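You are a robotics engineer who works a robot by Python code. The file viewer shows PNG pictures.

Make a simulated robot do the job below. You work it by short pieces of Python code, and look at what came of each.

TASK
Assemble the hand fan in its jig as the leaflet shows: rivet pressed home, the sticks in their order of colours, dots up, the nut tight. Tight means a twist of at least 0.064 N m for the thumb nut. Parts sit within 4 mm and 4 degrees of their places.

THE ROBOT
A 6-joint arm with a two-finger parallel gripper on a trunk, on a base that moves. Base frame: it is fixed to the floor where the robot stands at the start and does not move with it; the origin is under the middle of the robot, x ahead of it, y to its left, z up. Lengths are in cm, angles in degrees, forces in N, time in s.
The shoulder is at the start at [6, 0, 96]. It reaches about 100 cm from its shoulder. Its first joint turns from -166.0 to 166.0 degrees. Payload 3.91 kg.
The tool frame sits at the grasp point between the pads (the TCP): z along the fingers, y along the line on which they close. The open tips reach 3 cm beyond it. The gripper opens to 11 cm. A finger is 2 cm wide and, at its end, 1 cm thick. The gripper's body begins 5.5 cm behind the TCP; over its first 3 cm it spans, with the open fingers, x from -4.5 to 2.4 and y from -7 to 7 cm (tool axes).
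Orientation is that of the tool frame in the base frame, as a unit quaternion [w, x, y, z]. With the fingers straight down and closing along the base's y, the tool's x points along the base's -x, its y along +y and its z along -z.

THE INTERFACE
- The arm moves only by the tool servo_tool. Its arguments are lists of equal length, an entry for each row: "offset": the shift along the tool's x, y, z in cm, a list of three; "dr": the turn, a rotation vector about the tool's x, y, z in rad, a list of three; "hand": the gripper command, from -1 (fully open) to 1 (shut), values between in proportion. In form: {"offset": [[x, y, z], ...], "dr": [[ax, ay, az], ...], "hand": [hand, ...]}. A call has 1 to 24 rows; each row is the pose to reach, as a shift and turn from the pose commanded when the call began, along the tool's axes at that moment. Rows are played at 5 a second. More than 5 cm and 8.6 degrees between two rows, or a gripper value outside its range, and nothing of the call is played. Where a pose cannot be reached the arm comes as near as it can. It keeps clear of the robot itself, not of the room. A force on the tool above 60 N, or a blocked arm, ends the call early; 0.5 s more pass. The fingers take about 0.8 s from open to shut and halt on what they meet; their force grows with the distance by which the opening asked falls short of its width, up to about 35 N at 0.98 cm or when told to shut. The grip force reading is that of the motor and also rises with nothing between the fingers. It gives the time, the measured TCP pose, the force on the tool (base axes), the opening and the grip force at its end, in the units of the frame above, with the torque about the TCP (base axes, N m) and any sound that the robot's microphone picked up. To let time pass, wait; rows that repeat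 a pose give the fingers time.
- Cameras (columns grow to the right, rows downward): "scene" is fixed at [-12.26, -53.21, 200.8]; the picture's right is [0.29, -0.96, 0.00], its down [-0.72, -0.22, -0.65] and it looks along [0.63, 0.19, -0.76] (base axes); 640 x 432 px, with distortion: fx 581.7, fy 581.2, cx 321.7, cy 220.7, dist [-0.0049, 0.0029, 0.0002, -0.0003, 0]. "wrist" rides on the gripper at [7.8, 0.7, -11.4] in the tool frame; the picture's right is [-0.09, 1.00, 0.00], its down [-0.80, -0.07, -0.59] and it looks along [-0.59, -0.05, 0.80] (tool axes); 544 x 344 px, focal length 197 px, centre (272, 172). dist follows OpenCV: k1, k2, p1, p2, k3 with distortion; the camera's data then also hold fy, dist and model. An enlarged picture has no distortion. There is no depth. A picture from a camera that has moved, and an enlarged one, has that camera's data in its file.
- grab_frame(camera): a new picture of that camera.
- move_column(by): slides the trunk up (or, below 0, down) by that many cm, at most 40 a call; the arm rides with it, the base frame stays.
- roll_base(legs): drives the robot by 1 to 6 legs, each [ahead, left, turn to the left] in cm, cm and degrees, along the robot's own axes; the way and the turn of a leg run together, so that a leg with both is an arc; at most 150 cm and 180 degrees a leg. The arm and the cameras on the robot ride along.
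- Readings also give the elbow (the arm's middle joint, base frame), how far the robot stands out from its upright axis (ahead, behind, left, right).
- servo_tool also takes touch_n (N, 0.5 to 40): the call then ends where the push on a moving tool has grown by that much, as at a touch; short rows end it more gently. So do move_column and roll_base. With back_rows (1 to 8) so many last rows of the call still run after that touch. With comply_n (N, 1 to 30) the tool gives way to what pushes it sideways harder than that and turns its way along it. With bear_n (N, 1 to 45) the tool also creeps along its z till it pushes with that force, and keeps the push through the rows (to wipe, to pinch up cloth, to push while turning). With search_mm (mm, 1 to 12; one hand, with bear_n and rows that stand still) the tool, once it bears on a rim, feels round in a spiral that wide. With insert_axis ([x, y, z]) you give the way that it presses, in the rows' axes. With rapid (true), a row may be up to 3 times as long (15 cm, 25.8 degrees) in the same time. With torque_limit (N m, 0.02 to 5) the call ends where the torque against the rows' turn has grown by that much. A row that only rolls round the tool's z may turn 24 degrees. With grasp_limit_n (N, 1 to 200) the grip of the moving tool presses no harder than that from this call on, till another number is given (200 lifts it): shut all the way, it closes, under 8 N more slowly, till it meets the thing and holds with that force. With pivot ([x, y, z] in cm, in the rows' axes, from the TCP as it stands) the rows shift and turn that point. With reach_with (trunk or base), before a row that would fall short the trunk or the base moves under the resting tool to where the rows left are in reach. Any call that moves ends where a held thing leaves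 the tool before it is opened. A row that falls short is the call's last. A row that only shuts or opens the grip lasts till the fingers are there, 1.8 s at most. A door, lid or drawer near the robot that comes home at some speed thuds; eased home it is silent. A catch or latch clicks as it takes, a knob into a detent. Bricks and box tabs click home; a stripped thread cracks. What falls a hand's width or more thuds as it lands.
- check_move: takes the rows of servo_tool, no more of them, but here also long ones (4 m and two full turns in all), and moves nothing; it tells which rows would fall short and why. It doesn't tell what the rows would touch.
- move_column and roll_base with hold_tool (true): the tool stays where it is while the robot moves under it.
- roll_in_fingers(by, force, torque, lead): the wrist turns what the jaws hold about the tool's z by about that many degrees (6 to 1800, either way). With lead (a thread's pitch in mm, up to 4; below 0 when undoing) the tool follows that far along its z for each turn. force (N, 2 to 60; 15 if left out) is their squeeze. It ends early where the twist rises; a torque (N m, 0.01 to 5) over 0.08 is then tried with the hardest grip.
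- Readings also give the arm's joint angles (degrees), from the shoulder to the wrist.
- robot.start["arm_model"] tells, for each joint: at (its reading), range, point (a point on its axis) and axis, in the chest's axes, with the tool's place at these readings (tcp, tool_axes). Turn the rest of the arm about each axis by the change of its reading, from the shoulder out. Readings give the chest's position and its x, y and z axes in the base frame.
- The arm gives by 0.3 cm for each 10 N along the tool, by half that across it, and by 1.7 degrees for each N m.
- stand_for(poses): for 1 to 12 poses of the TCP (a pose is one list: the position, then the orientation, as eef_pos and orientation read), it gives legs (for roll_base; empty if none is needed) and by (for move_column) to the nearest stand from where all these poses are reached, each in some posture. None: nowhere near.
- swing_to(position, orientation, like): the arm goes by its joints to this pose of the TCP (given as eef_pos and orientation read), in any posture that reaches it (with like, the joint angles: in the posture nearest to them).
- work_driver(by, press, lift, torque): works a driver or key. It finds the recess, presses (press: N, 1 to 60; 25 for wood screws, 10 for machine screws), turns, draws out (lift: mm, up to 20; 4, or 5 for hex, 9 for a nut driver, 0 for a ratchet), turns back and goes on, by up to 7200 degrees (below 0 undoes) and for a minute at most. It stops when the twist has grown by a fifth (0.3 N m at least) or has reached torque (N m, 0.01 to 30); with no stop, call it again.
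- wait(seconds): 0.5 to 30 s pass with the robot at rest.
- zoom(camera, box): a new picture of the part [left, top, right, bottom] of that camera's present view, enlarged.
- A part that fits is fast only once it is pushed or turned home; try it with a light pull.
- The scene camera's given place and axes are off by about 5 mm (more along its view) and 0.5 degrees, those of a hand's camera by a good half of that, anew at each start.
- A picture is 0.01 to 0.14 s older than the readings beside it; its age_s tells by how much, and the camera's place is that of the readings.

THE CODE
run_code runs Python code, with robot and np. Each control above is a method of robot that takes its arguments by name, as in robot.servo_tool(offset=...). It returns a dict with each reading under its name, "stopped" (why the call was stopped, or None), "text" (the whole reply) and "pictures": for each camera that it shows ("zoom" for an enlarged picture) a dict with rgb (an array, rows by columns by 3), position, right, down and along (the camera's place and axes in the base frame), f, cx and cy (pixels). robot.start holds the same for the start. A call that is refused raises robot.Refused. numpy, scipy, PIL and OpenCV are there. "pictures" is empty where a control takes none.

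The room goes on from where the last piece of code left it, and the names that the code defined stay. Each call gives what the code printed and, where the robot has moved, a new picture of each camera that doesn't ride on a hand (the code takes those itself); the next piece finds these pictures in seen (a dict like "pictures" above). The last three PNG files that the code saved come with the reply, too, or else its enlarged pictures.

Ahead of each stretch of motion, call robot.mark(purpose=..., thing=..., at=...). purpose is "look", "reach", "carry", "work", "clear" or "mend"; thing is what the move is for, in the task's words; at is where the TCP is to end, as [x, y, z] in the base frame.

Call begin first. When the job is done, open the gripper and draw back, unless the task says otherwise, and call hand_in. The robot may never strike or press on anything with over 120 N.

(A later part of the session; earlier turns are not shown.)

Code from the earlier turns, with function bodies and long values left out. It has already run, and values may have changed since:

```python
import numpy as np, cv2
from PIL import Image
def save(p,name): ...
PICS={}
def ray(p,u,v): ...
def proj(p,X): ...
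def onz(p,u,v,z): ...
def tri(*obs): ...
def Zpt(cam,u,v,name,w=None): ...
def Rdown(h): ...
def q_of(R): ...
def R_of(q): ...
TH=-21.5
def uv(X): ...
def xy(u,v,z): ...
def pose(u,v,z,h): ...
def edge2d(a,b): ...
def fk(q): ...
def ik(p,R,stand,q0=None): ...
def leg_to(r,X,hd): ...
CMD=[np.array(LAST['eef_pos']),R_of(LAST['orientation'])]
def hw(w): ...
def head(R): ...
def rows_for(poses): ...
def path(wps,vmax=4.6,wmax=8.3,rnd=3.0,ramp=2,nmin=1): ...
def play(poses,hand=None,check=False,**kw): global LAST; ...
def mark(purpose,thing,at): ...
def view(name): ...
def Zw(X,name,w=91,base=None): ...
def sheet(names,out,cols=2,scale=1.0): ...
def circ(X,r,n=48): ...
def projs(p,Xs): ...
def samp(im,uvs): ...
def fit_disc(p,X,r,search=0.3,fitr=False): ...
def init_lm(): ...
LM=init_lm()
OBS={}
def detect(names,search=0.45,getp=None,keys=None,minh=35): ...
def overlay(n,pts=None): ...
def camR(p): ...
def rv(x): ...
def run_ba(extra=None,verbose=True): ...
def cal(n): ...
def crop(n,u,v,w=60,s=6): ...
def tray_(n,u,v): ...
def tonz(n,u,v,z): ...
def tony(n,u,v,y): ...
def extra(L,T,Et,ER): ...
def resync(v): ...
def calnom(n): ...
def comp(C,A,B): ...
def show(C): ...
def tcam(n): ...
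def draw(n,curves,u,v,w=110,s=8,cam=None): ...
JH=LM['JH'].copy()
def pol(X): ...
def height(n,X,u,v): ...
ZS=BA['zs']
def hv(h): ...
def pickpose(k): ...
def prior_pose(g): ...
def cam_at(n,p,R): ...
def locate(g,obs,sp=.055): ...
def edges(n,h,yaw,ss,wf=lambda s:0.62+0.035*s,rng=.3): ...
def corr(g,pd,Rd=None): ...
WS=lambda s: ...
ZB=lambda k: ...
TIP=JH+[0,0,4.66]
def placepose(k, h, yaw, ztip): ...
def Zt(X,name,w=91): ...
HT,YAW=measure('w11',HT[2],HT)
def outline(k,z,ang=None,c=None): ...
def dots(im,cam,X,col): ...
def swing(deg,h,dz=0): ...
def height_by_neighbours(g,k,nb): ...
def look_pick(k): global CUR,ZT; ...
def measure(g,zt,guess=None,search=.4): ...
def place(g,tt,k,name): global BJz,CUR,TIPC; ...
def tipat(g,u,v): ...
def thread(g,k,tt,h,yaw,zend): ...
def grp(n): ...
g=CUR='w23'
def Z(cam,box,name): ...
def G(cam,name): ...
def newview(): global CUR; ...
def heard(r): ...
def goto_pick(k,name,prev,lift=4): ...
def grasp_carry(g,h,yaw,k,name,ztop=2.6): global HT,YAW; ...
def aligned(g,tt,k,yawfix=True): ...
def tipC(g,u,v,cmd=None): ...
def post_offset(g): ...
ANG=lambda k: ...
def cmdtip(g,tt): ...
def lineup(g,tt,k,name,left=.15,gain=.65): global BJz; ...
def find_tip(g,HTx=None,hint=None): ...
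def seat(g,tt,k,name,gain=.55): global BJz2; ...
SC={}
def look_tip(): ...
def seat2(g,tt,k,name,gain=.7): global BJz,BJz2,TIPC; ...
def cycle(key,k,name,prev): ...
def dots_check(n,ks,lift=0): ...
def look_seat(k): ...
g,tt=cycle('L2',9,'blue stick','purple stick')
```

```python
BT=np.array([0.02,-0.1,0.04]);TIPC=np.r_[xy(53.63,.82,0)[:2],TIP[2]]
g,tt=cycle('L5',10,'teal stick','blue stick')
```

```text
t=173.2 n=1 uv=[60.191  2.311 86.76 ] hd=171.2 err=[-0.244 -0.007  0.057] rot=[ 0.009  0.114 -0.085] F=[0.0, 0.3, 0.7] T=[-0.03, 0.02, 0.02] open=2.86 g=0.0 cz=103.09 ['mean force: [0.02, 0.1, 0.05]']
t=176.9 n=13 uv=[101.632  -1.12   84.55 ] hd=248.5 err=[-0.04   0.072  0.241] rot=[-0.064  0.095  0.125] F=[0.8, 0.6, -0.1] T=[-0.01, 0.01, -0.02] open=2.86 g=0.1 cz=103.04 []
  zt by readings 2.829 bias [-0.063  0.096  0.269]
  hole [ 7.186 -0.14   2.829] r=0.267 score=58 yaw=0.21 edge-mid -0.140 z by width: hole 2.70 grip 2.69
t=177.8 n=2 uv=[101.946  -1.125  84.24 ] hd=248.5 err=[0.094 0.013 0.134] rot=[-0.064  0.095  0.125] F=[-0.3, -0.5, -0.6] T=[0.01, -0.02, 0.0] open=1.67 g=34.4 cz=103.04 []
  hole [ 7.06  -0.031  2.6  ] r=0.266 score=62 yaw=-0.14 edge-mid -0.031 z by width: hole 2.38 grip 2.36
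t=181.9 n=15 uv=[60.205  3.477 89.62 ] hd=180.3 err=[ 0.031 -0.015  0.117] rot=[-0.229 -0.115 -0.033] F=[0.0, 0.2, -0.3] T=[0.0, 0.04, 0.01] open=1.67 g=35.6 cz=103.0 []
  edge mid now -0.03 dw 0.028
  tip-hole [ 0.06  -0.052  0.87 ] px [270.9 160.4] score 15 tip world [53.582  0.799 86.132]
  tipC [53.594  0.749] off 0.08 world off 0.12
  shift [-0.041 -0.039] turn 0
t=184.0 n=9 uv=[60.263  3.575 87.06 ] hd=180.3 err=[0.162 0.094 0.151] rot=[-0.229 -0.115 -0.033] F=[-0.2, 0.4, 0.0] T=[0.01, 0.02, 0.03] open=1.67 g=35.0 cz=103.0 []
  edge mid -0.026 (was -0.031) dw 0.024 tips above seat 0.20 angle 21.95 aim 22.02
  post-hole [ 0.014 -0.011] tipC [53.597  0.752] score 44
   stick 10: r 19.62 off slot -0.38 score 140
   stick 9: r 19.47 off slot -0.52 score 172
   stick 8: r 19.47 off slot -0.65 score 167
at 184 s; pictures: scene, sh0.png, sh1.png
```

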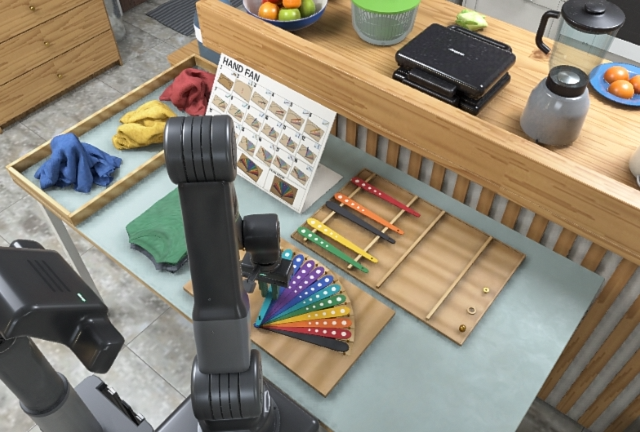

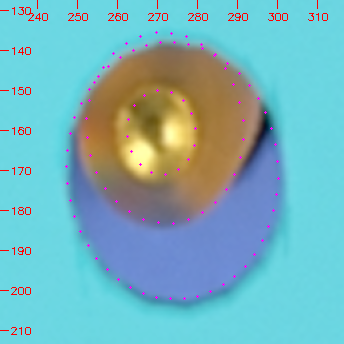

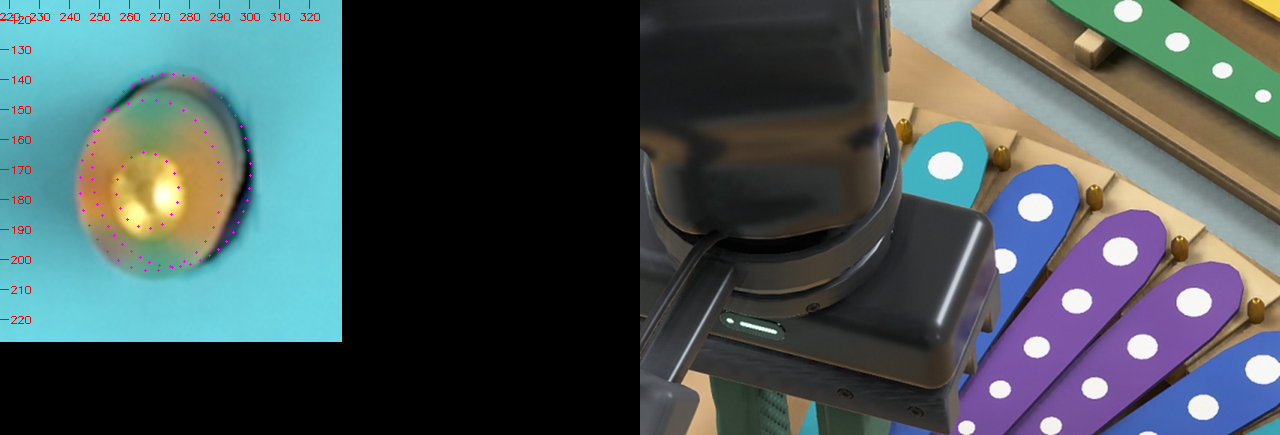

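```python
BT=np.array([0.02,-0.06,0.08]);TIPC=np.r_[xy(53.61,.79,0)[:2],TIP[2]]
g,tt=cycle('L0',11,'green stick','teal stick')
```

```text
t=184.8 n=1 uv=[60.22   3.548 87.05 ] hd=180.3 err=[0.112 0.084 0.141] rot=[-0.229 -0.115 -0.033] F=[-0.4, 0.0, -0.2] T=[-0.01, 0.01, 0.04] open=2.86 g=0.1 cz=103.0 ['mean force: [0.32, 0.02, 0.23]']
t=188.2 n=12 uv=[81.731 -1.102 84.24 ] hd=248.4 err=[-0.014  0.02  -0.029] rot=[0.284 0.193 0.03 ] F=[-0.1, 0.9, -0.5] T=[0.0, -0.01, 0.01] open=2.86 g=0.0 cz=102.96 []
  zt by readings 2.54 bias [-0.071 -0.023  0.02 ]
  hole [ 6.953 -0.075  2.54 ] r=0.260 score=55 yaw=0.03 edge-mid -0.081 z by width: hole 2.54 grip 2.51
t=189.1 n=2 uv=[81.731 -1.048 84.39 ] hd=248.4 err=[-0.073  0.101  0.105] rot=[0.156 0.383 0.03 ] F=[-0.2, -0.5, -0.7] T=[0.01, 0.03, -0.03] open=1.67 g=35.3 cz=102.96 []
  hole [ 7.008 -0.019  2.6  ] r=0.263 score=54 yaw=-0.12 edge-mid -0.024 z by width: hole 2.52 grip 2.50
t=192.1 n=13 uv=[59.718  4.414 89.67 ] hd=189.4 err=[ 0.1   -0.03   0.173] rot=[0.114 0.009 0.005] F=[-0.6, 0.2, -0.3] T=[-0.03, 0.01, 0.01] open=1.67 g=34.6 cz=102.89 []
  edge mid now -0.022 dw 0.008
  tip-hole [-0.065  0.054  0.923] px [278.3 173.5] score 17 tip world [53.649  0.848 86.133]
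  tipC [53.638  0.87 ] off 0.08 world off 0.1
  shift [0.039 0.046] turn 0
t=193.9 n=8 uv=[59.631  4.498 87.22 ] hd=189.4 err=[0.011 0.034 0.134] rot=[0.105 0.124 0.005] F=[0.4, 0.1, -0.2] T=[0.01, 0.0, 0.0] open=1.67 g=35.4 cz=102.89 []
  edge mid -0.023 (was -0.019) dw 0.012 tips above seat 0.21 angle 31.04 aim 31.02
  post-hole [ 0.008 -0.052] tipC [53.649  0.799] score 47
   stick 10: r 19.51 off slot -0.80 score 103
   stick 9: r 19.48 off slot -0.57 score 172
at 194 s; pictures: scene, sh0.png, sh1.png
```

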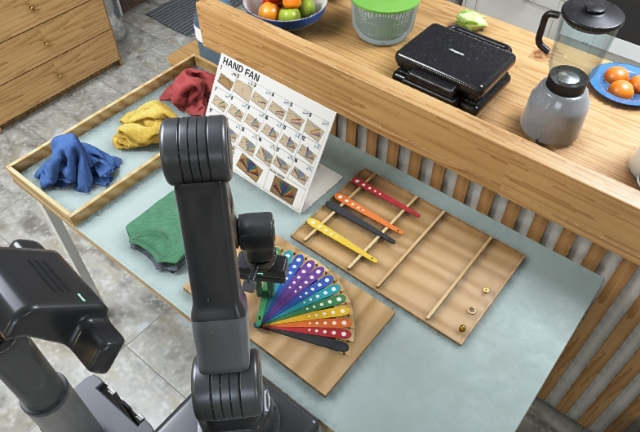

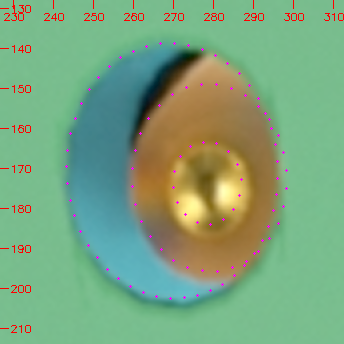

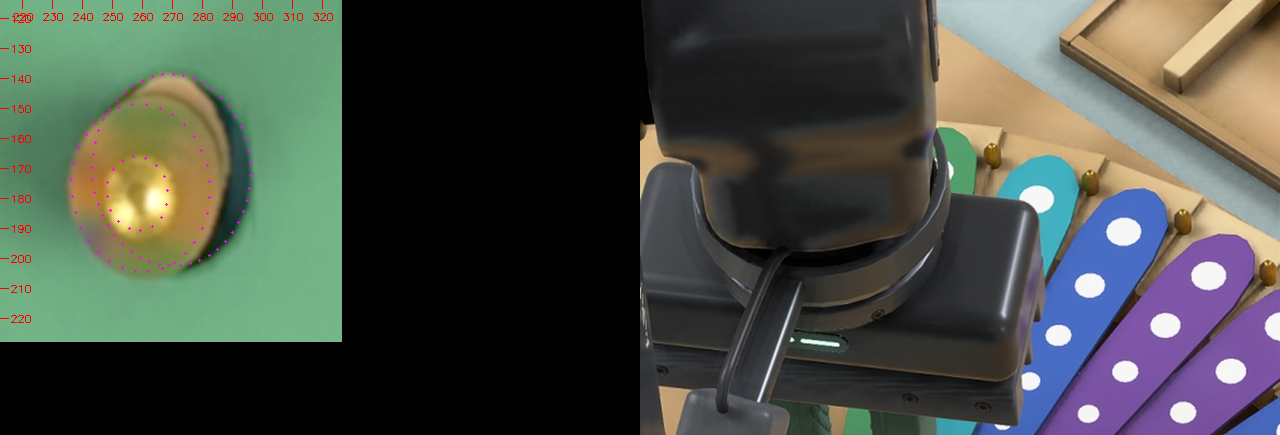

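```python
def chk(ks,name):
    X=np.r_[JH[:2],ZB(ks[0])]+hv(ANG(ks[0])-4)*18;u,v=proj('s0',X);Zpt('scene',u,v,name,90);dots_check(name,ks);save(PICS[name],'shA.png')
def cycle(key,k,name,prev):
    g,h,yaw=goto_pick(key,name,prev)
    chk([k-1,k-2],f's_chk{k}')
    g,tt=grasp_carry(g,h,yaw,k,name,ztop=2.4 if k==15 else 2.6)
    e=np.linalg.norm((cmdtip(g,tt)-TIPC)[:2]);p,R=prior_pose(g);ew=np.linalg.norm((p+R@tt-xy(53.63,.79,0))[:2])
    print('  tipC',uv(cmdtip(g,tt))[:2],'off',round(e,2),'world off',round(ew,2))
    if ew>.2 or abs(SC['mid']-HT[1])>.03: print('LOOK');return g,tt
    if np.linalg.norm((tt-HT)[:2])>.13:
        g,tt=lineup(g,tt,k,name);p,R=prior_pose(g)
        if np.linalg.norm((p+R@tt-xy(53.63,.79,0))[:2])>.2 or np.linalg.norm((tt-HT)[:2])>.13: print('LOOK');return g,tt
    return seat2(g,tt,k,name)
TIPC=np.r_[xy(53.625,.8,0)[:2],TIP[2]]
g,tt=cycle('L1',12,'yellow stick','green stick')
```

```text
t=194.7 n=1 uv=[59.685  4.497 87.25 ] hd=189.5 err=[0.061 0.014 0.164] rot=[0.105 0.124 0.119] F=[-0.8, -0.2, -0.2] T=[-0.01, 0.03, 0.04] open=2.88 g=0.0 cz=102.89 ['mean force: [-0.01, -0.21, 0.17]']
t=197.3 n=11 uv=[85.842 -1.224 84.23 ] hd=248.5 err=[ 0.071 -0.115 -0.039] rot=[ 0.159 -0.03   0.125] F=[0.4, -0.6, -0.2] T=[0.03, 0.02, 0.04] open=2.88 g=0.1 cz=103.09 []
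  zt by readings 2.42 bias [ 0.066 -0.161 -0.1  ]
  hole [6.921 0.143 2.42 ] r=0.265 score=78 yaw=0.21 edge-mid 0.143 z by width: hole 2.30 grip 2.28
   stick 10: r 19.51 off slot -0.75 score 128
t=198.2 n=2 uv=[85.545 -1.072 84.44 ] hd=248.5 err=[-0.04   0.092 -0.032] rot=[ 0.159 -0.03   0.125] F=[0.7, -0.9, 0.5] T=[0.01, 0.0, 0.02] open=1.67 g=35.2 cz=103.08 []
  hole [6.972 0.055 2.6  ] r=0.267 score=81 yaw=0.45 edge-mid 0.055 z by width: hole 2.51 grip 2.50
t=201.5 n=12 uv=[58.933  5.233 89.56 ] hd=199.1 err=[-0.048 -0.035  0.085] rot=[ 0.038 -0.226  0.143] F=[-0.3, 0.2, 0.3] T=[0.02, 0.05, 0.01] open=1.67 g=35.1 cz=103.06 []
  edge mid now 0.048 dw 0.016
  tip-hole [-0.06   0.052  0.805] px [279.3 174. ] score 16 tip world [53.643  0.811 86.121]
  tipC [53.637  0.879] off 0.08 world off 0.02
  shift [0.036 0.031] turn -0.16
t=203.4 n=8 uv=[59.047  5.353 87.32 ] hd=199.1 err=[0.066 0.005 0.01 ] rot=[ 0.037 -0.226  0.299] F=[-0.8, 0.0, -0.5] T=[0.02, 0.0, 0.01] open=1.67 g=34.5 cz=103.06 []
  edge mid 0.051 (was 0.055) dw 0.014 tips above seat 0.13 angle 40.14 aim 40.02
  post-hole [0.021 0.005] tipC [53.616  0.847] score 45
   stick 10: r 19.51 off slot -0.80 score 144
at 203 s; pictures: scene, shA.png, sh0.png, sh1.png
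```

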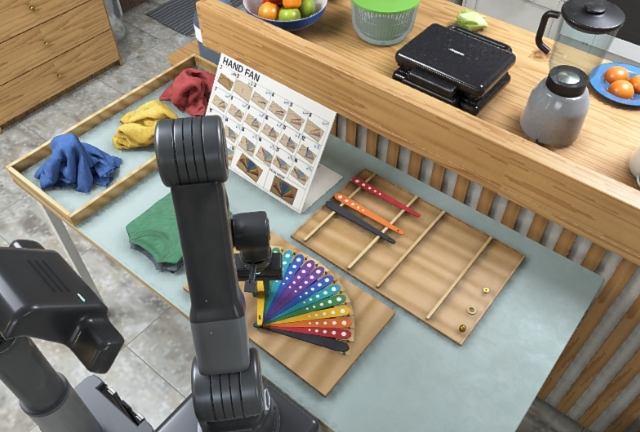

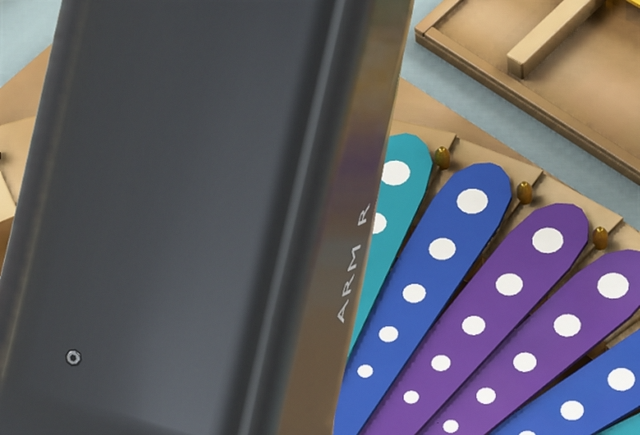

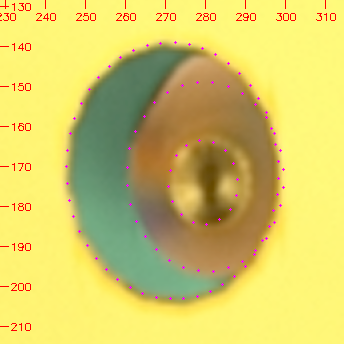

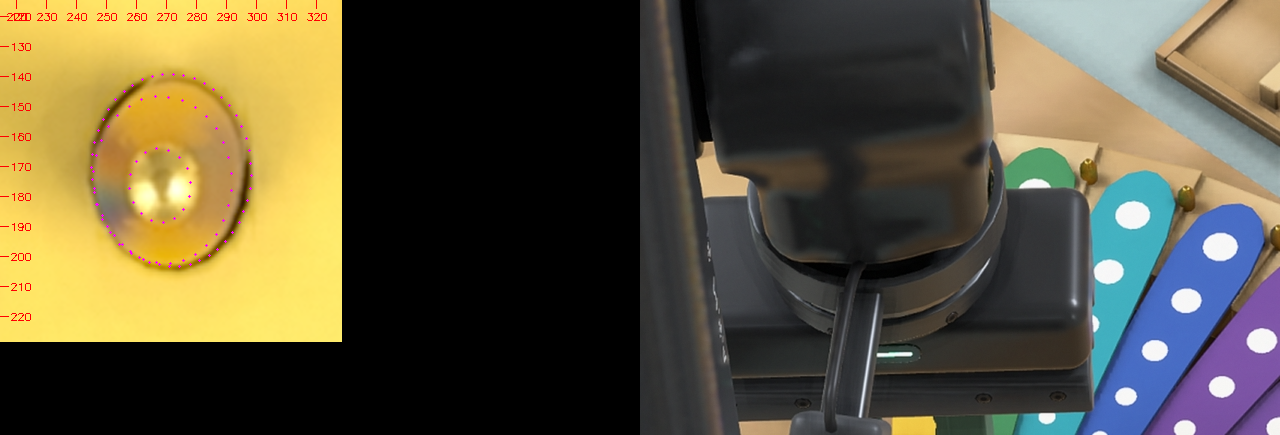

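```python
def chk(ks,name):
    X=np.r_[JH[:2],ZB(ks[0])]+hv(ANG(ks[0])-4)*18;u,v=proj('s0',X);Zpt('scene',u,v,name,90);dots_check(name,ks)
    sheet([np.asarray(PICS[name]['rgb'])[::2,::2],np.asarray(PICS[CUR]['rgb'])],'shA.png')
BT=np.array([0.02,-0.08,0.03]);BJh=.08;TIPC=np.r_[xy(53.625,.83,0)[:2],TIP[2]]
g,tt=cycle('L4',13,'orange stick','yellow stick')
```

```text
t=204.4 n=1 uv=[59.024  5.301 87.35 ] hd=198.9 err=[ 0.026 -0.035  0.04 ] rot=[0.113 0.019 0.073] F=[0.6, -0.2, -0.2] T=[0.0, -0.01, 0.01] open=2.86 g=0.1 cz=103.06 ['mean force: [-0.06, 0.11, 0.26]']
t=207.5 n=13 uv=[97.658 -1.18  84.52 ] hd=248.2 err=[-0.058  0.018  0.201] rot=[-0.064  0.095 -0.129] F=[-0.5, -0.7, 1.0] T=[0.02, 0.01, -0.03] open=2.86 g=0.1 cz=103.03 []
  zt by readings 2.746 bias [-0.182 -0.102  0.176]
  hole [ 6.848 -0.174  2.746] r=0.268 score=59 yaw=-0.10 edge-mid -0.172 z by width: hole 2.52 grip 2.51
t=208.6 n=2 uv=[97.936 -1.286 84.37 ] hd=248.2 err=[ 0.013 -0.123  0.113] rot=[-0.129  0.19  -0.129] F=[0.5, -0.2, -0.1] T=[-0.01, 0.01, 0.01] open=1.65 g=35.2 cz=103.02 []
  hole [ 6.926 -0.057  2.6  ] r=0.271 score=61 yaw=-0.29 edge-mid -0.051 z by width: hole 2.34 grip 2.35
t=211.9 n=14 uv=[58.11   6.177 89.75 ] hd=207.3 err=[-0.004  0.12   0.261] rot=[ 0.054 -0.223  0.141] F=[0.3, 0.1, -0.1] T=[0.04, 0.0, 0.01] open=1.65 g=35.0 cz=103.12 []
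  edge mid now -0.052 dw 0.068
  tip-hole [-0.029 -0.047  1.032] px [271.9 170.7] score 12 tip world [53.586  0.866 86.119]
  tipC [53.679  0.821] off 0.06 world off 0.09
  shift [ 0.037 -0.02 ] turn 0
t=213.5 n=7 uv=[58.222  6.082 87.64 ] hd=207.3 err=[0.029 0.01  0.189] rot=[ 0.027 -0.111  0.141] F=[-0.3, 0.2, -0.3] T=[0.01, -0.01, 0.0] open=1.65 g=35.0 cz=103.12 []
  edge mid -0.031 (was -0.057) dw 0.056 tips above seat 0.21 angle 48.90 aim 49.02
  post-hole [0.05  0.027] tipC [53.613  0.805] score 48
at 214 s; pictures: scene, shA.png, sh0.png, sh1.png
```

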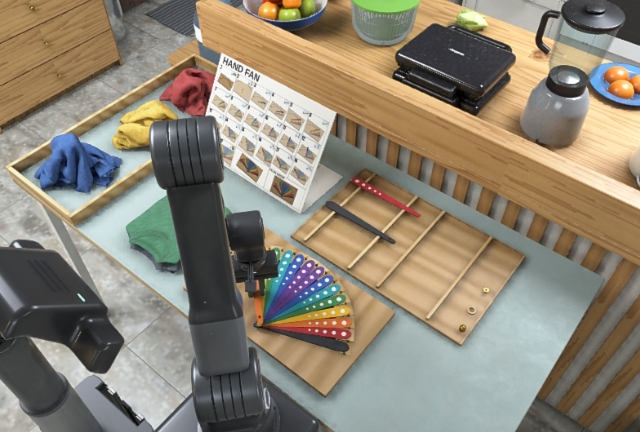

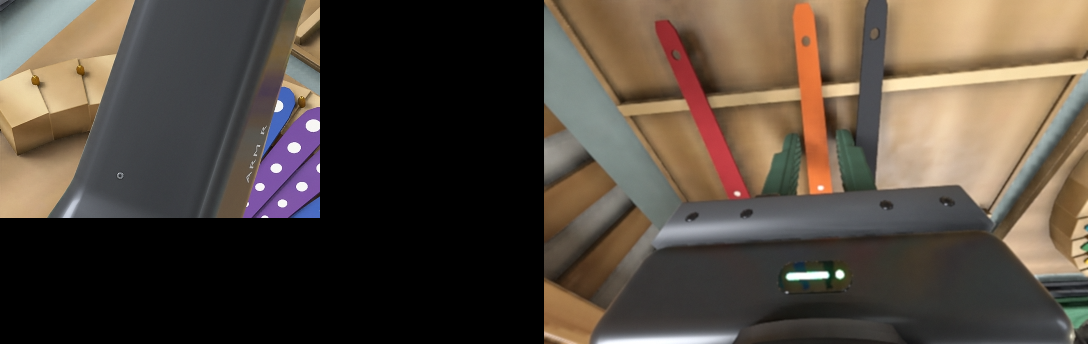

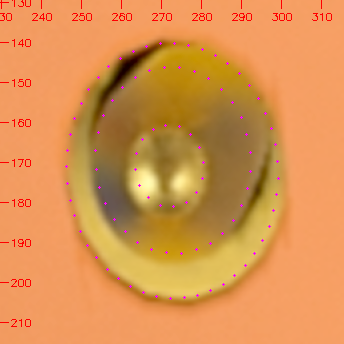

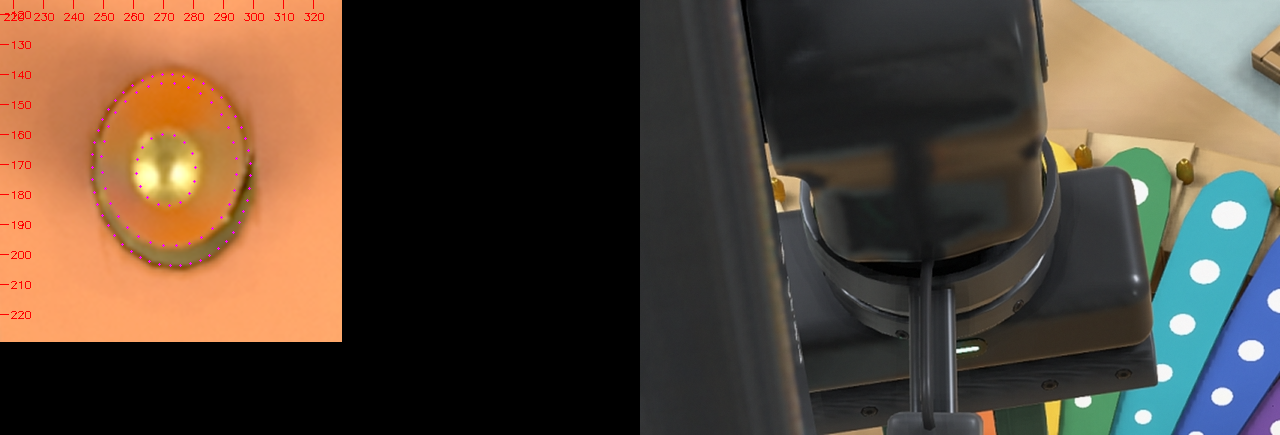

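```python
BT=np.array([-0.02,-0.08,0.07]);BJh=.1;TIPC=np.r_[xy(53.635,.82,0)[:2],TIP[2]]
g,tt=cycle('L6',14,'red stick','orange stick')
```

```text
t=214.9 n=1 uv=[58.205  5.989 87.64 ] hd=207.3 err=[-0.021 -0.07   0.189] rot=[ 0.027 -0.111  0.141] F=[-0.9, -0.7, 0.4] T=[0.01, 0.01, 0.03] open=2.81 g=0.0 cz=103.12 ['mean force: [0.02, -0.05, -0.14]']
t=218.7 n=14 uv=[105.913  -1.346  84.58 ] hd=248.2 err=[ 0.098 -0.211  0.301] rot=[-0.03  -0.159 -0.129] F=[1.3, 0.2, 1.0] T=[-0.01, 0.02, 0.03] open=2.81 g=0.0 cz=103.04 []
  zt by readings 2.835 bias [ 0.043 -0.185  0.305]
  hole [6.915 0.013 2.835] r=0.266 score=40 yaw=-0.06 edge-mid 0.014 z by width: hole 2.79 grip 2.76
   stick 13: r 19.58 off slot -0.30 score 141
t=219.6 n=2 uv=[105.782  -1.151  84.32 ] hd=248.2 err=[0.068 0.012 0.295] rot=[-0.095 -0.064 -0.129] F=[-0.2, -0.9, 0.1] T=[0.01, -0.02, 0.0] open=1.66 g=35.4 cz=103.04 []
  hole [ 6.989 -0.004  2.6  ] r=0.266 score=39 yaw=0.05 edge-mid -0.006 z by width: hole 2.43 grip 2.47
t=223.8 n=16 uv=[57.447  6.658 89.6  ] hd=216.8 err=[ 0.068 -0.123  0.166] rot=[-0.109 -0.036  0.366] F=[0.1, -0.4, 0.2] T=[0.02, 0.01, -0.01] open=1.66 g=35.5 cz=103.05 []
  edge mid now -0.006 dw 0.012
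  tip-hole [0.073 0.052 0.851] px [278.1 160. ] score 7 tip world [53.701  0.693 86.138]
  tipC [53.552  0.786] off 0.09 world off 0.12
  shift [-0.046 -0.024] turn -0.22
t=225.5 n=7 uv=[57.328  6.632 87.8  ] hd=216.3 err=[-0.006 -0.08   0.123] rot=[-0.109 -0.036  0.005] F=[-0.4, 0.0, -0.7] T=[0.01, 0.0, -0.01] open=1.66 g=34.9 cz=103.05 []
  edge mid -0.011 (was -0.004) dw 0.004 tips above seat 0.20 angle 57.73 aim 58.02
  post-hole [0.007 0.033] tipC [53.546  0.807] score 50
at 226 s; pictures: scene, shA.png, sh0.png, sh1.png
```

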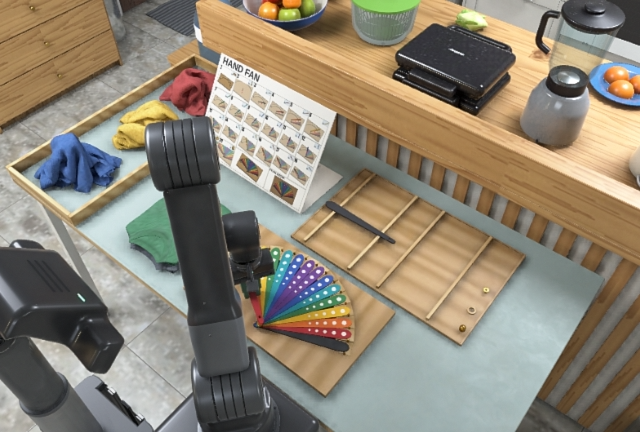

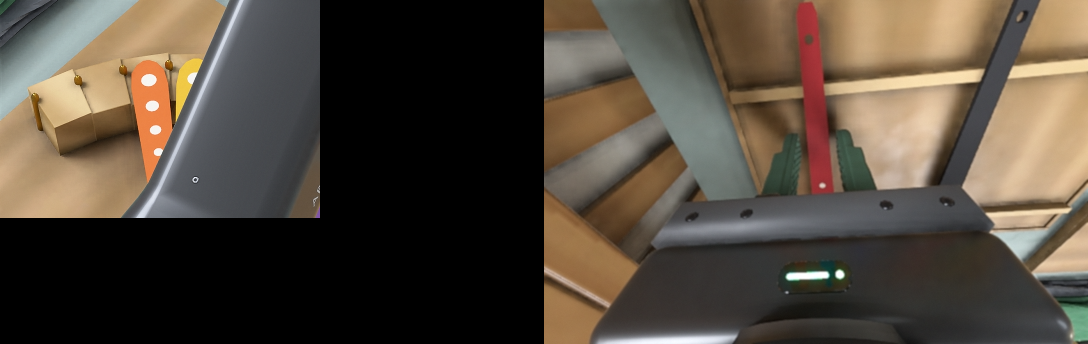

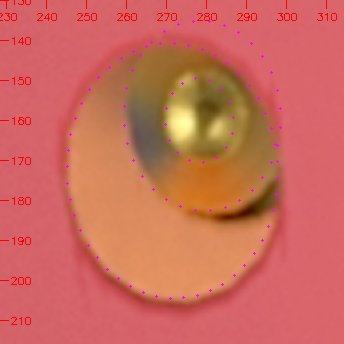

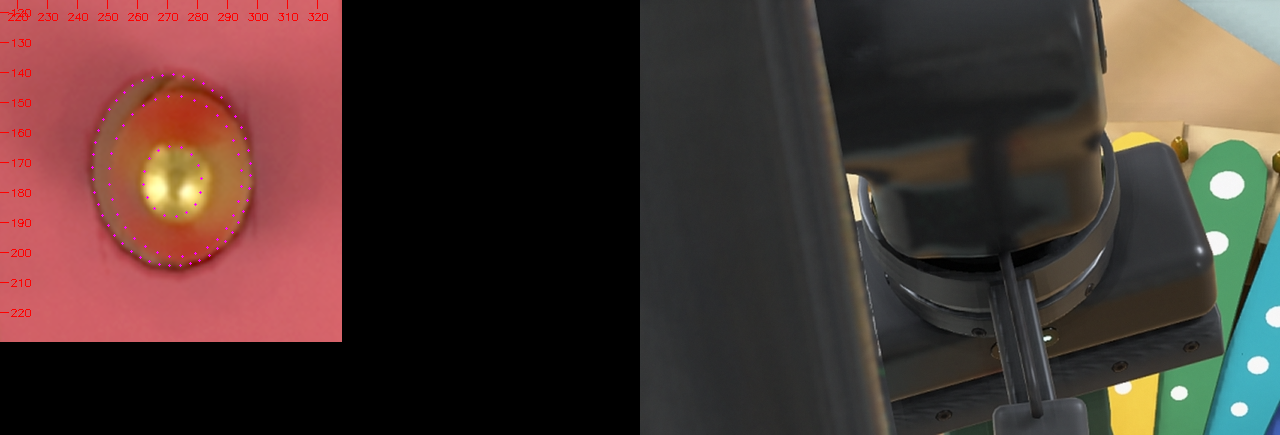

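```python
pts=[onz(cal(n),*c,ZS+.2) for (n,k),c in OBS.items() if k=='L3h'];print([uv(p) for p in pts])
LM['L3h']=np.mean(pts,0)
ANG=lambda k:TH-67.98+9*k+(.45 if k==15 else 0)
BT=np.array([-0.02,-0.1,0.12]);TIPC=np.r_[xy(53.6,.81,0)[:2],TIP[2]]
g,tt=cycle('L3',15,'black stick','red stick')
```

```text
[array([93.715, -8.236, 81.949]), array([93.717, -8.242, 81.949]), array([93.711, -8.244, 81.949]), array([93.572, -8.25 , 81.949]), array([93.567, -8.241, 81.949])]
t=226.3 n=1 uv=[57.276  6.655 87.76 ] hd=216.4 err=[-0.046 -0.04   0.083] rot=[-0.109 -0.036  0.114] F=[-1.1, -0.7, 0.2] T=[0.02, 0.04, 0.01] open=2.87 g=0.1 cz=103.05 ['mean force: [-0.12, 0.17, -0.19]']
t=229.7 n=12 uv=[93.739 -1.273 84.19 ] hd=248.2 err=[ 0.019 -0.148 -0.039] rot=[ 0.159 -0.03  -0.129] F=[-0.1, 0.3, -0.4] T=[0.03, 0.0, -0.01] open=2.87 g=0.2 cz=103.08 []
  zt by readings 2.214 bias [-0.049 -0.189 -0.066]
  hole [ 6.941 -0.083  2.214] r=0.258 score=93 yaw=0.19 edge-mid -0.092 z by width: hole 2.21 grip 2.42
   stick 14: r 19.54 off slot -0.75 score 186
t=230.4 n=2 uv=[93.821 -1.208 84.46 ] hd=248.2 err=[ 0.013 -0.076  0.089] rot=[ 0.159 -0.03  -0.129] F=[0.4, -0.3, -0.2] T=[-0.02, 0.01, 0.01] open=1.7 g=34.9 cz=103.08 []
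  hole [6.982 0.018 2.4  ] r=0.259 score=82 yaw=0.27 edge-mid 0.011 z by width: hole 2.40 grip 2.58
t=234.3 n=14 uv=[56.299  7.334 89.32 ] hd=226.3 err=[ 0.052  0.06  -0.114] rot=[0.105 0.045 0.122] F=[0.4, -0.4, -0.7] T=[0.02, 0.0, -0.02] open=1.69 g=35.0 cz=103.09 []
  edge mid now 0.01 dw -0.0
  tip-hole [-0.005 -0.044  0.894] px [271.5 168.3] score 12 tip world [53.644  0.754 86.123]
  tipC [53.643  0.798] off 0.04 world off 0.04
  shift [ 0.026 -0.017] turn 0
t=236.0 n=6 uv=[56.312  7.221 87.93 ] hd=226.3 err=[-0.004 -0.033  0.002] rot=[0.105 0.045 0.167] F=[-0.4, -0.8, -0.2] T=[-0.01, 0.04, -0.04] open=1.69 g=35.1 cz=103.09 []
  edge mid 0.009 (was 0.018) dw -0.002 tips above seat 0.14 angle 67.60 aim 67.47
  post-hole [-0.014  0.004] tipC [53.632  0.818] score 75
at 236 s; pictures: scene, shA.png, sh0.png, sh1.png
```

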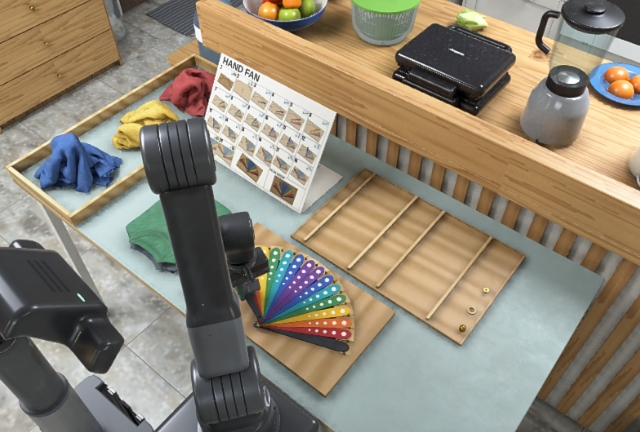

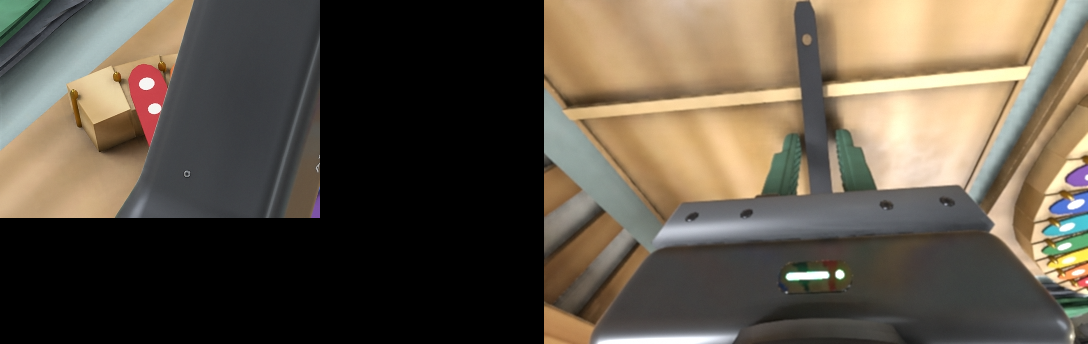

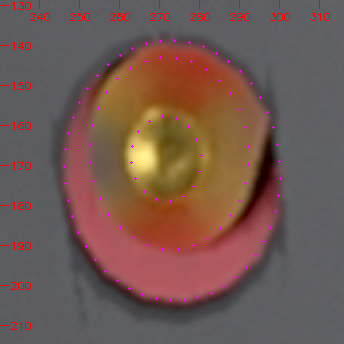

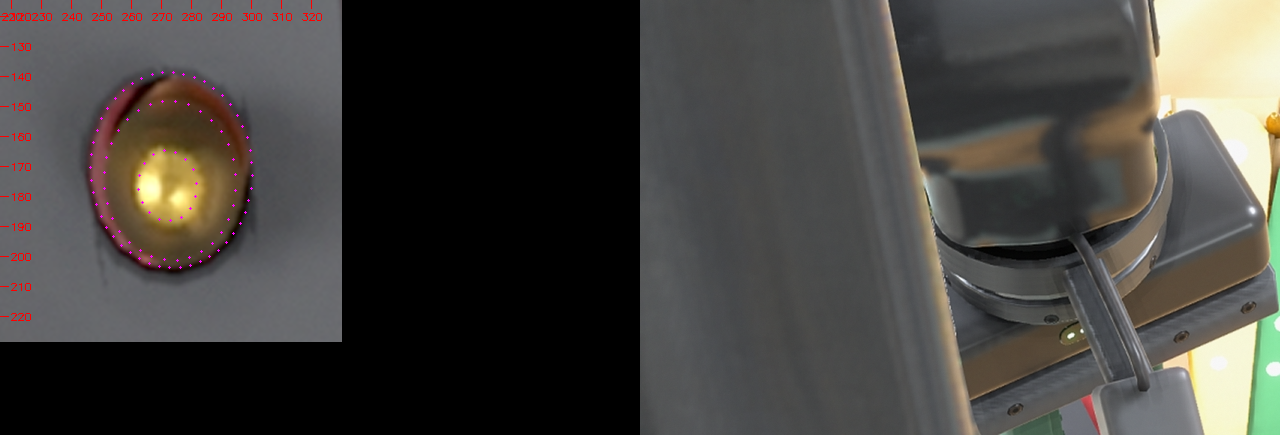

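```python
WA=LM['Wash'].copy();Rw=Rdown(226.1)
mark('clear','black stick',CMD[0])
r=play([(CMD[0],CMD[1])],hand=hw(2.9))
tg=np.r_[WA[:2],WA[2]-.33+3+.9]-BT
mark('reach','washer',tg)
ps=path([(CMD[0]+[0,0,4],CMD[1]),(tg+[0,0,4],Rw),(tg,Rw)],rnd=3)
r=play(ps,hand=np.linspace(hw(2.9),hw(2.6),len(ps)))
g=newview();p,R=prior_pose(g);X=R.T@(WA-p);Zt(X,g+'_h')
o=fit_disc(tcam(g+'_h'),X,.75,.3,True);WT=tonz(g+'_h',*o[0],X[2]);print('washer',X,WT,o)
Z('scene',[200,235,370,350],'s_fan');dots_check('s_fan',range(1,15))
save(PICS[g+'_h'],'sh0.png');save(PICS['s_fan'],'sh1.png')
```

```text
t=236.8 n=1 uv=[56.201  7.231 87.91 ] hd=226.3 err=[-0.104  0.017 -0.018] rot=[-0.045  0.105  0.122] F=[-0.3, 0.4, -0.7] T=[0.01, -0.04, 0.04] open=2.85 g=0.0 cz=103.09 ['mean force: [0.04, -0.13, -0.09]']
t=240.5 n=16 uv=[ 95.801 -35.703  85.02 ] hd=226.3 err=[ 0.124 -0.249  0.037] rot=[-0.256  0.016  0.207] F=[-0.7, -0.1, -0.2] T=[-0.02, 0.03, 0.01] open=2.68 g=0.0 cz=102.98 []
washer [-0.083  0.15   3.397] [-0.026  0.164  3.397] (array([275.093, 168.606]), np.float64(30.362046403556903), np.float64(0.7433605654228649))
   stick 1: r 19.52 off slot -0.26 score 192
   stick 2: r 19.49 off slot -1.04 score 152
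   stick 3: r 19.50 off slot -0.87 score 115
   stick 9: r 19.50 off slot -0.46 score 185
   stick 10: r 19.51 off slot -0.69 score 150
   stick 11: r 19.57 off slot -0.31 score 178
   stick 12: r 19.56 off slot -0.83 score 97
   stick 13: r 19.58 off slot -0.29 score 134
   stick 14: r 19.55 off slot -0.73 score 182
at 240 s; pictures: scene, sh0.png, sh1.png
```

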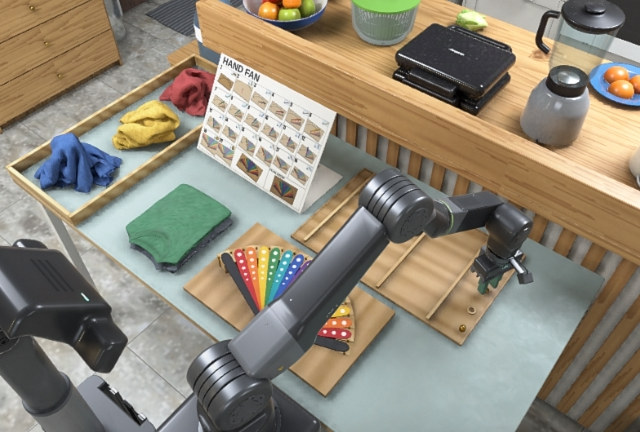

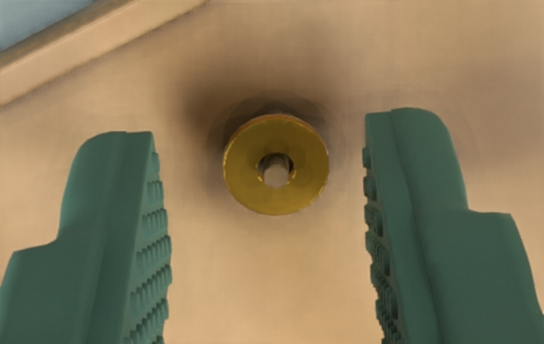

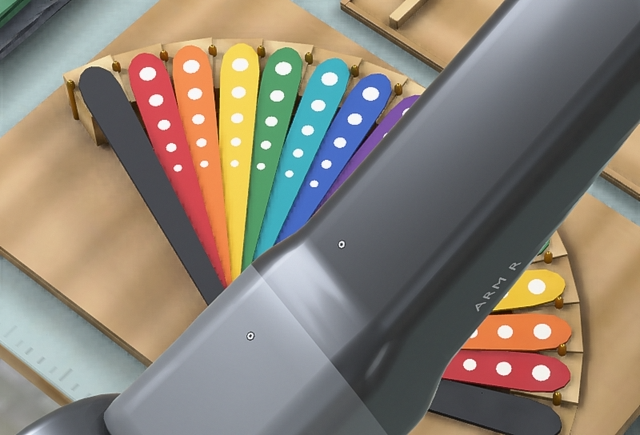

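```python
tg=CMD[0]+CMD[1]@np.array([WT[0]*.8,WT[1]*.75,WT[2]-2.68])
mark('reach','washer',tg)
r=play([(tg+[0,0,.3],CMD[1]),(tg,CMD[1])],hand=[hw(2.4),hw(2.2)])
g=newview();p,R=prior_pose(g);X=R.T@(WA-p);Zt(X,g+'_h')
o=fit_disc(tcam(g+'_h'),X,.745,.25,True);WT=tonz(g+'_h',*o[0],X[2]);print('washer',X,WT,o)
Image.fromarray(draw(g+'_h',[circ(WT,.745),circ(WT+[0,0,.12],.745),circ(WT,.25)],*o[0],160,5)).save('sh0.png')
```

```text
t=242.2 n=2 uv=[ 95.524 -35.544  84.3  ] hd=226.1 err=[-0.001 -0.099  0.034] rot=[ 0.     0.    -0.049] F=[0.7, 0.4, 0.0] T=[0.01, -0.03, -0.02] open=2.17 g=0.1 cz=102.97 []
washer [ 0.054 -0.136  2.752] [ 0.127 -0.234  2.752] (array([263.268, 167.957]), np.float64(24.493482715690448), np.float64(0.7420455386129552))
at 242 s; pictures: scene, sh0.png
```

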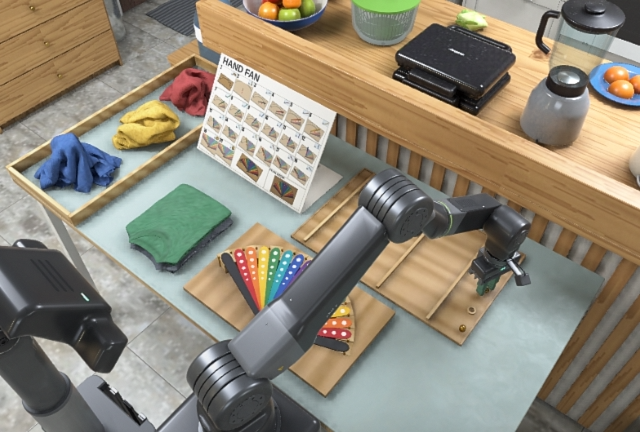

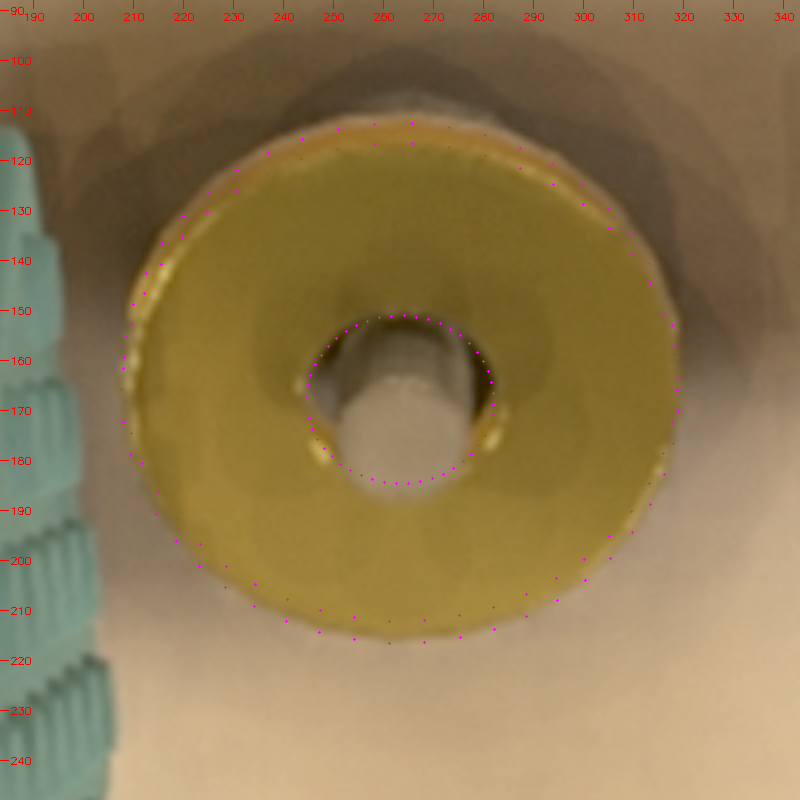

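```python
tg=CMD[0]+CMD[1]@np.array([WT[0]*.6,WT[1]*.85,.08])
mark('reach','washer',tg)
r=play([(tg,CMD[1])],hand=[hw(2.2)])
g=newview();p,R=prior_pose(g);X=R.T@(WA-p);Zt(X,g+'_h')
o=fit_disc(tcam(g+'_h'),X,.745,.25,True);WT=tonz(g+'_h',*o[0],X[2]);print('washer',X,WT,o)
save(PICS[g+'_h'],'sh0.png')
```

```text
t=242.7 n=1 uv=[ 95.673 -35.786  84.31 ] hd=226.1 err=[-0.042 -0.186  0.124] rot=[ 0.     0.    -0.049] F=[0.1, 0.9, 0.1] T=[0.03, 0.03, 0.0] open=2.17 g=0.1 cz=102.97 []
washer [-0.142  0.14   2.702] [-0.123  0.046  2.702] (array([267.787, 169.666]), np.float64(29.969681557794306), np.float64(0.7442679150558157))
at 243 s; pictures: scene, sh0.png
```

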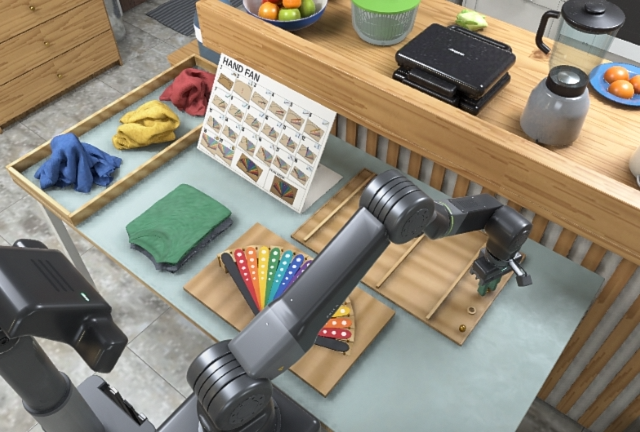

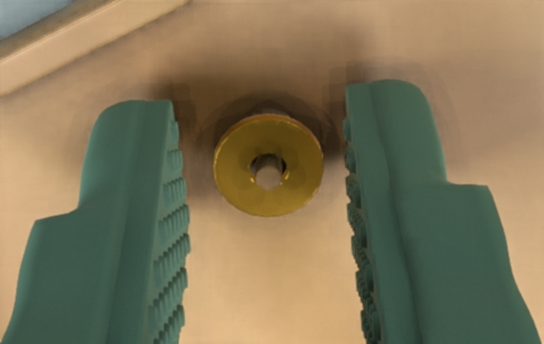

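```python
mark('reach','washer',CMD[0])
r=play([(CMD[0],CMD[1])],hand=1.0)
assert 1.25<r['opening']<1.6
g=newview();Zt(WT,g+'_h');o=fit_disc(tcam(g+'_h'),WT,.745,.2,True);WT=tonz(g+'_h',*o[0],WT[2]);print(WT,o)
pa=np.r_[(xy(53.625,.81,0)-CMD[1]@np.r_[WT[:2],0])[:2],TIP[2]+WT[2]+.12+.55-.1];Rc=CMD[1]
p0=CMD[0].copy();first=[(p0+[0,0,.3],Rc),(p0+[0,0,1.0],Rc)]
CMD[0]=first[-1][0];rest=path([(p0+[0,0,7],Rc),(pa+[0,0,3.2],Rc),(pa+[0,0,1.2],Rc)],rnd=3,ramp=1);CMD[0]=p0
ps=first+rest+[(pa+[0,0,z],Rc) for z in(.6,.2,0)]
mark('carry','washer',pa)
r=play(ps)
g=newview();Zt(WT,g+'_h');o=fit_disc(tcam(g+'_h'),WT,.745,.2,True);W2=tonz(g+'_h',*o[0],WT[2]);print(W2,o)
p,R=prior_pose(g);tp=R.T@(np.r_[xy(53.63,.79,0)[:2],TIP[2]]-p);print('tip expected',tp)
Image.fromarray(draw(g+'_h',[circ(W2,.745),circ(tp,.09,12)],*o[0],160,5)).save('sh0.png');save(PICS[g+'_h'],'sh1.png')
```

```text
t=243.5 n=1 uv=[ 95.684 -35.76   84.31 ] hd=226.1 err=[-0.022 -0.166  0.124] rot=[ 0.061  0.15  -0.049] F=[0.2, -0.5, -0.2] T=[0.02, 0.0, -0.01] open=1.28 g=34.9 cz=102.97 ['mean force: [-0.21, 0.1, 0.09]']
[-0.115 -0.005  2.702] (array([269.989, 172.468]), np.float64(24.023329249680774), np.float64(0.7459323165004987))
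t=248.6 n=20 uv=[53.635  0.62  89.46 ] hd=226.1 err=[ 0.023 -0.1    0.049] rot=[-0.045  0.105 -0.049] F=[0.3, -0.2, 1.0] T=[0.01, 0.03, 0.0] open=1.28 g=34.9 cz=103.04 []
[-0.117  0.002  2.702] (array([270.515, 172.543]), np.float64(71.76198946762834), np.float64(0.7338314327646401))
tip expected [-0.209 -0.039  3.325]
at 249 s; pictures: scene, sh0.png, sh1.png
```

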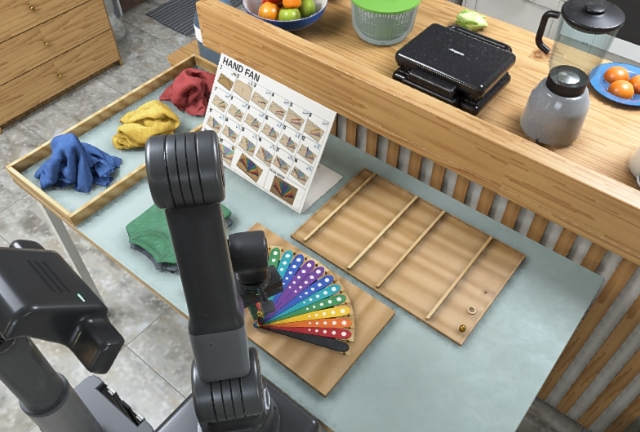

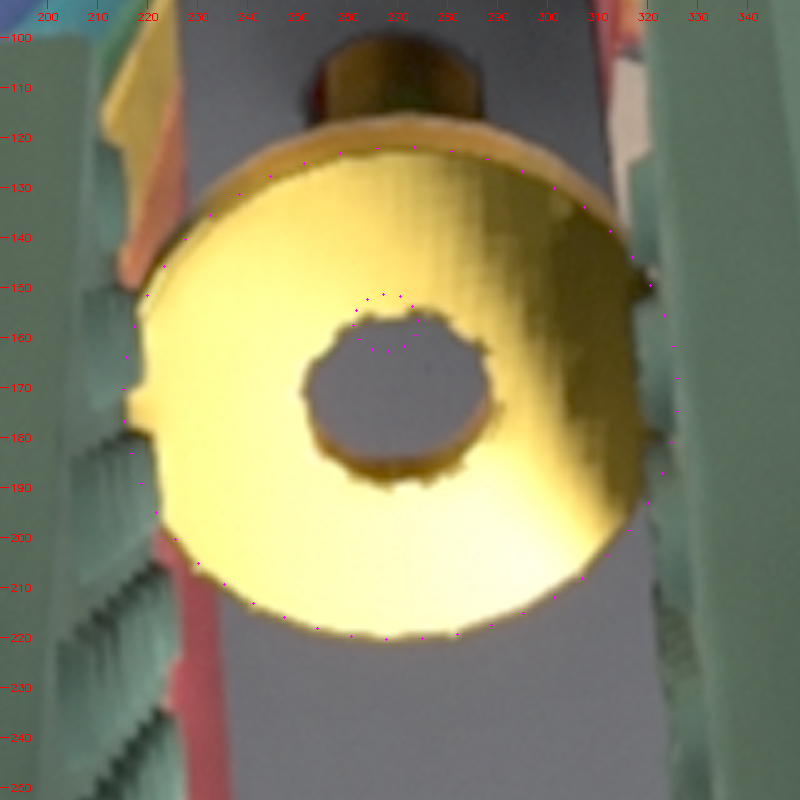

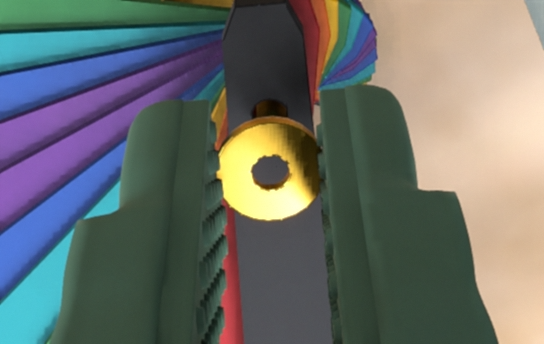

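```python
zb=p[2]-(ZB(15)+.4);print(uv(p),zb)
fe=tonz(g+'_h',272,100,zb);print('front edge',fe,'sides',tonz(g+'_h',256.5,112,zb),tonz(g+'_h',287,112,zb))
hb=fe-[.21,0,0]
E=edges(g+'_h',hb,0,[-.9,-.8,-.7,-.6,-.5,-.4,-.3],lambda s:WS(s)/2,.12);print([((r_-l)[1]/WS(s)).round(3) for s,l,r_,_ in E],[((r_+l)[1]/2).round(3) for s,l,r_,_ in E])
print('tail end',tonz(g+'_h',262,3,zb),'kinks',tonz(g+'_h',222,39,zb),tonz(g+'_h',304,33,zb))
print('world',uv(p+R@hb))
Image.fromarray(draw(g+'_h',[circ(hb,.26),circ(hb,.205),circ(hb-[0,0,.95],.09,12),circ(hb-[0,0,.65],.205,24)],270,90,180,5)).save('sh0.png')
```

```text
[53.513  0.612 89.464] 4.2748522111138385
front edge [0.197 0.064 4.275] sides [ 0.03  -0.174  4.275] [-0.009  0.265  4.275]
[np.float64(0.99), np.float64(1.121), np.float64(0.983), np.float64(0.987), np.float64(0.983), np.float64(0.98), np.float64(0.984)] [np.float64(0.006), np.float64(0.088), np.float64(0.006), np.float64(0.004), np.float64(0.01), np.float64(0.008), np.float64(0.006)]
tail end [1.636 0.043 4.275] kinks [ 1.172 -0.554  4.275] [1.16  0.586 4.275]
world [53.46   0.648 85.189]
at 249 s; pictures: sh0.png
```

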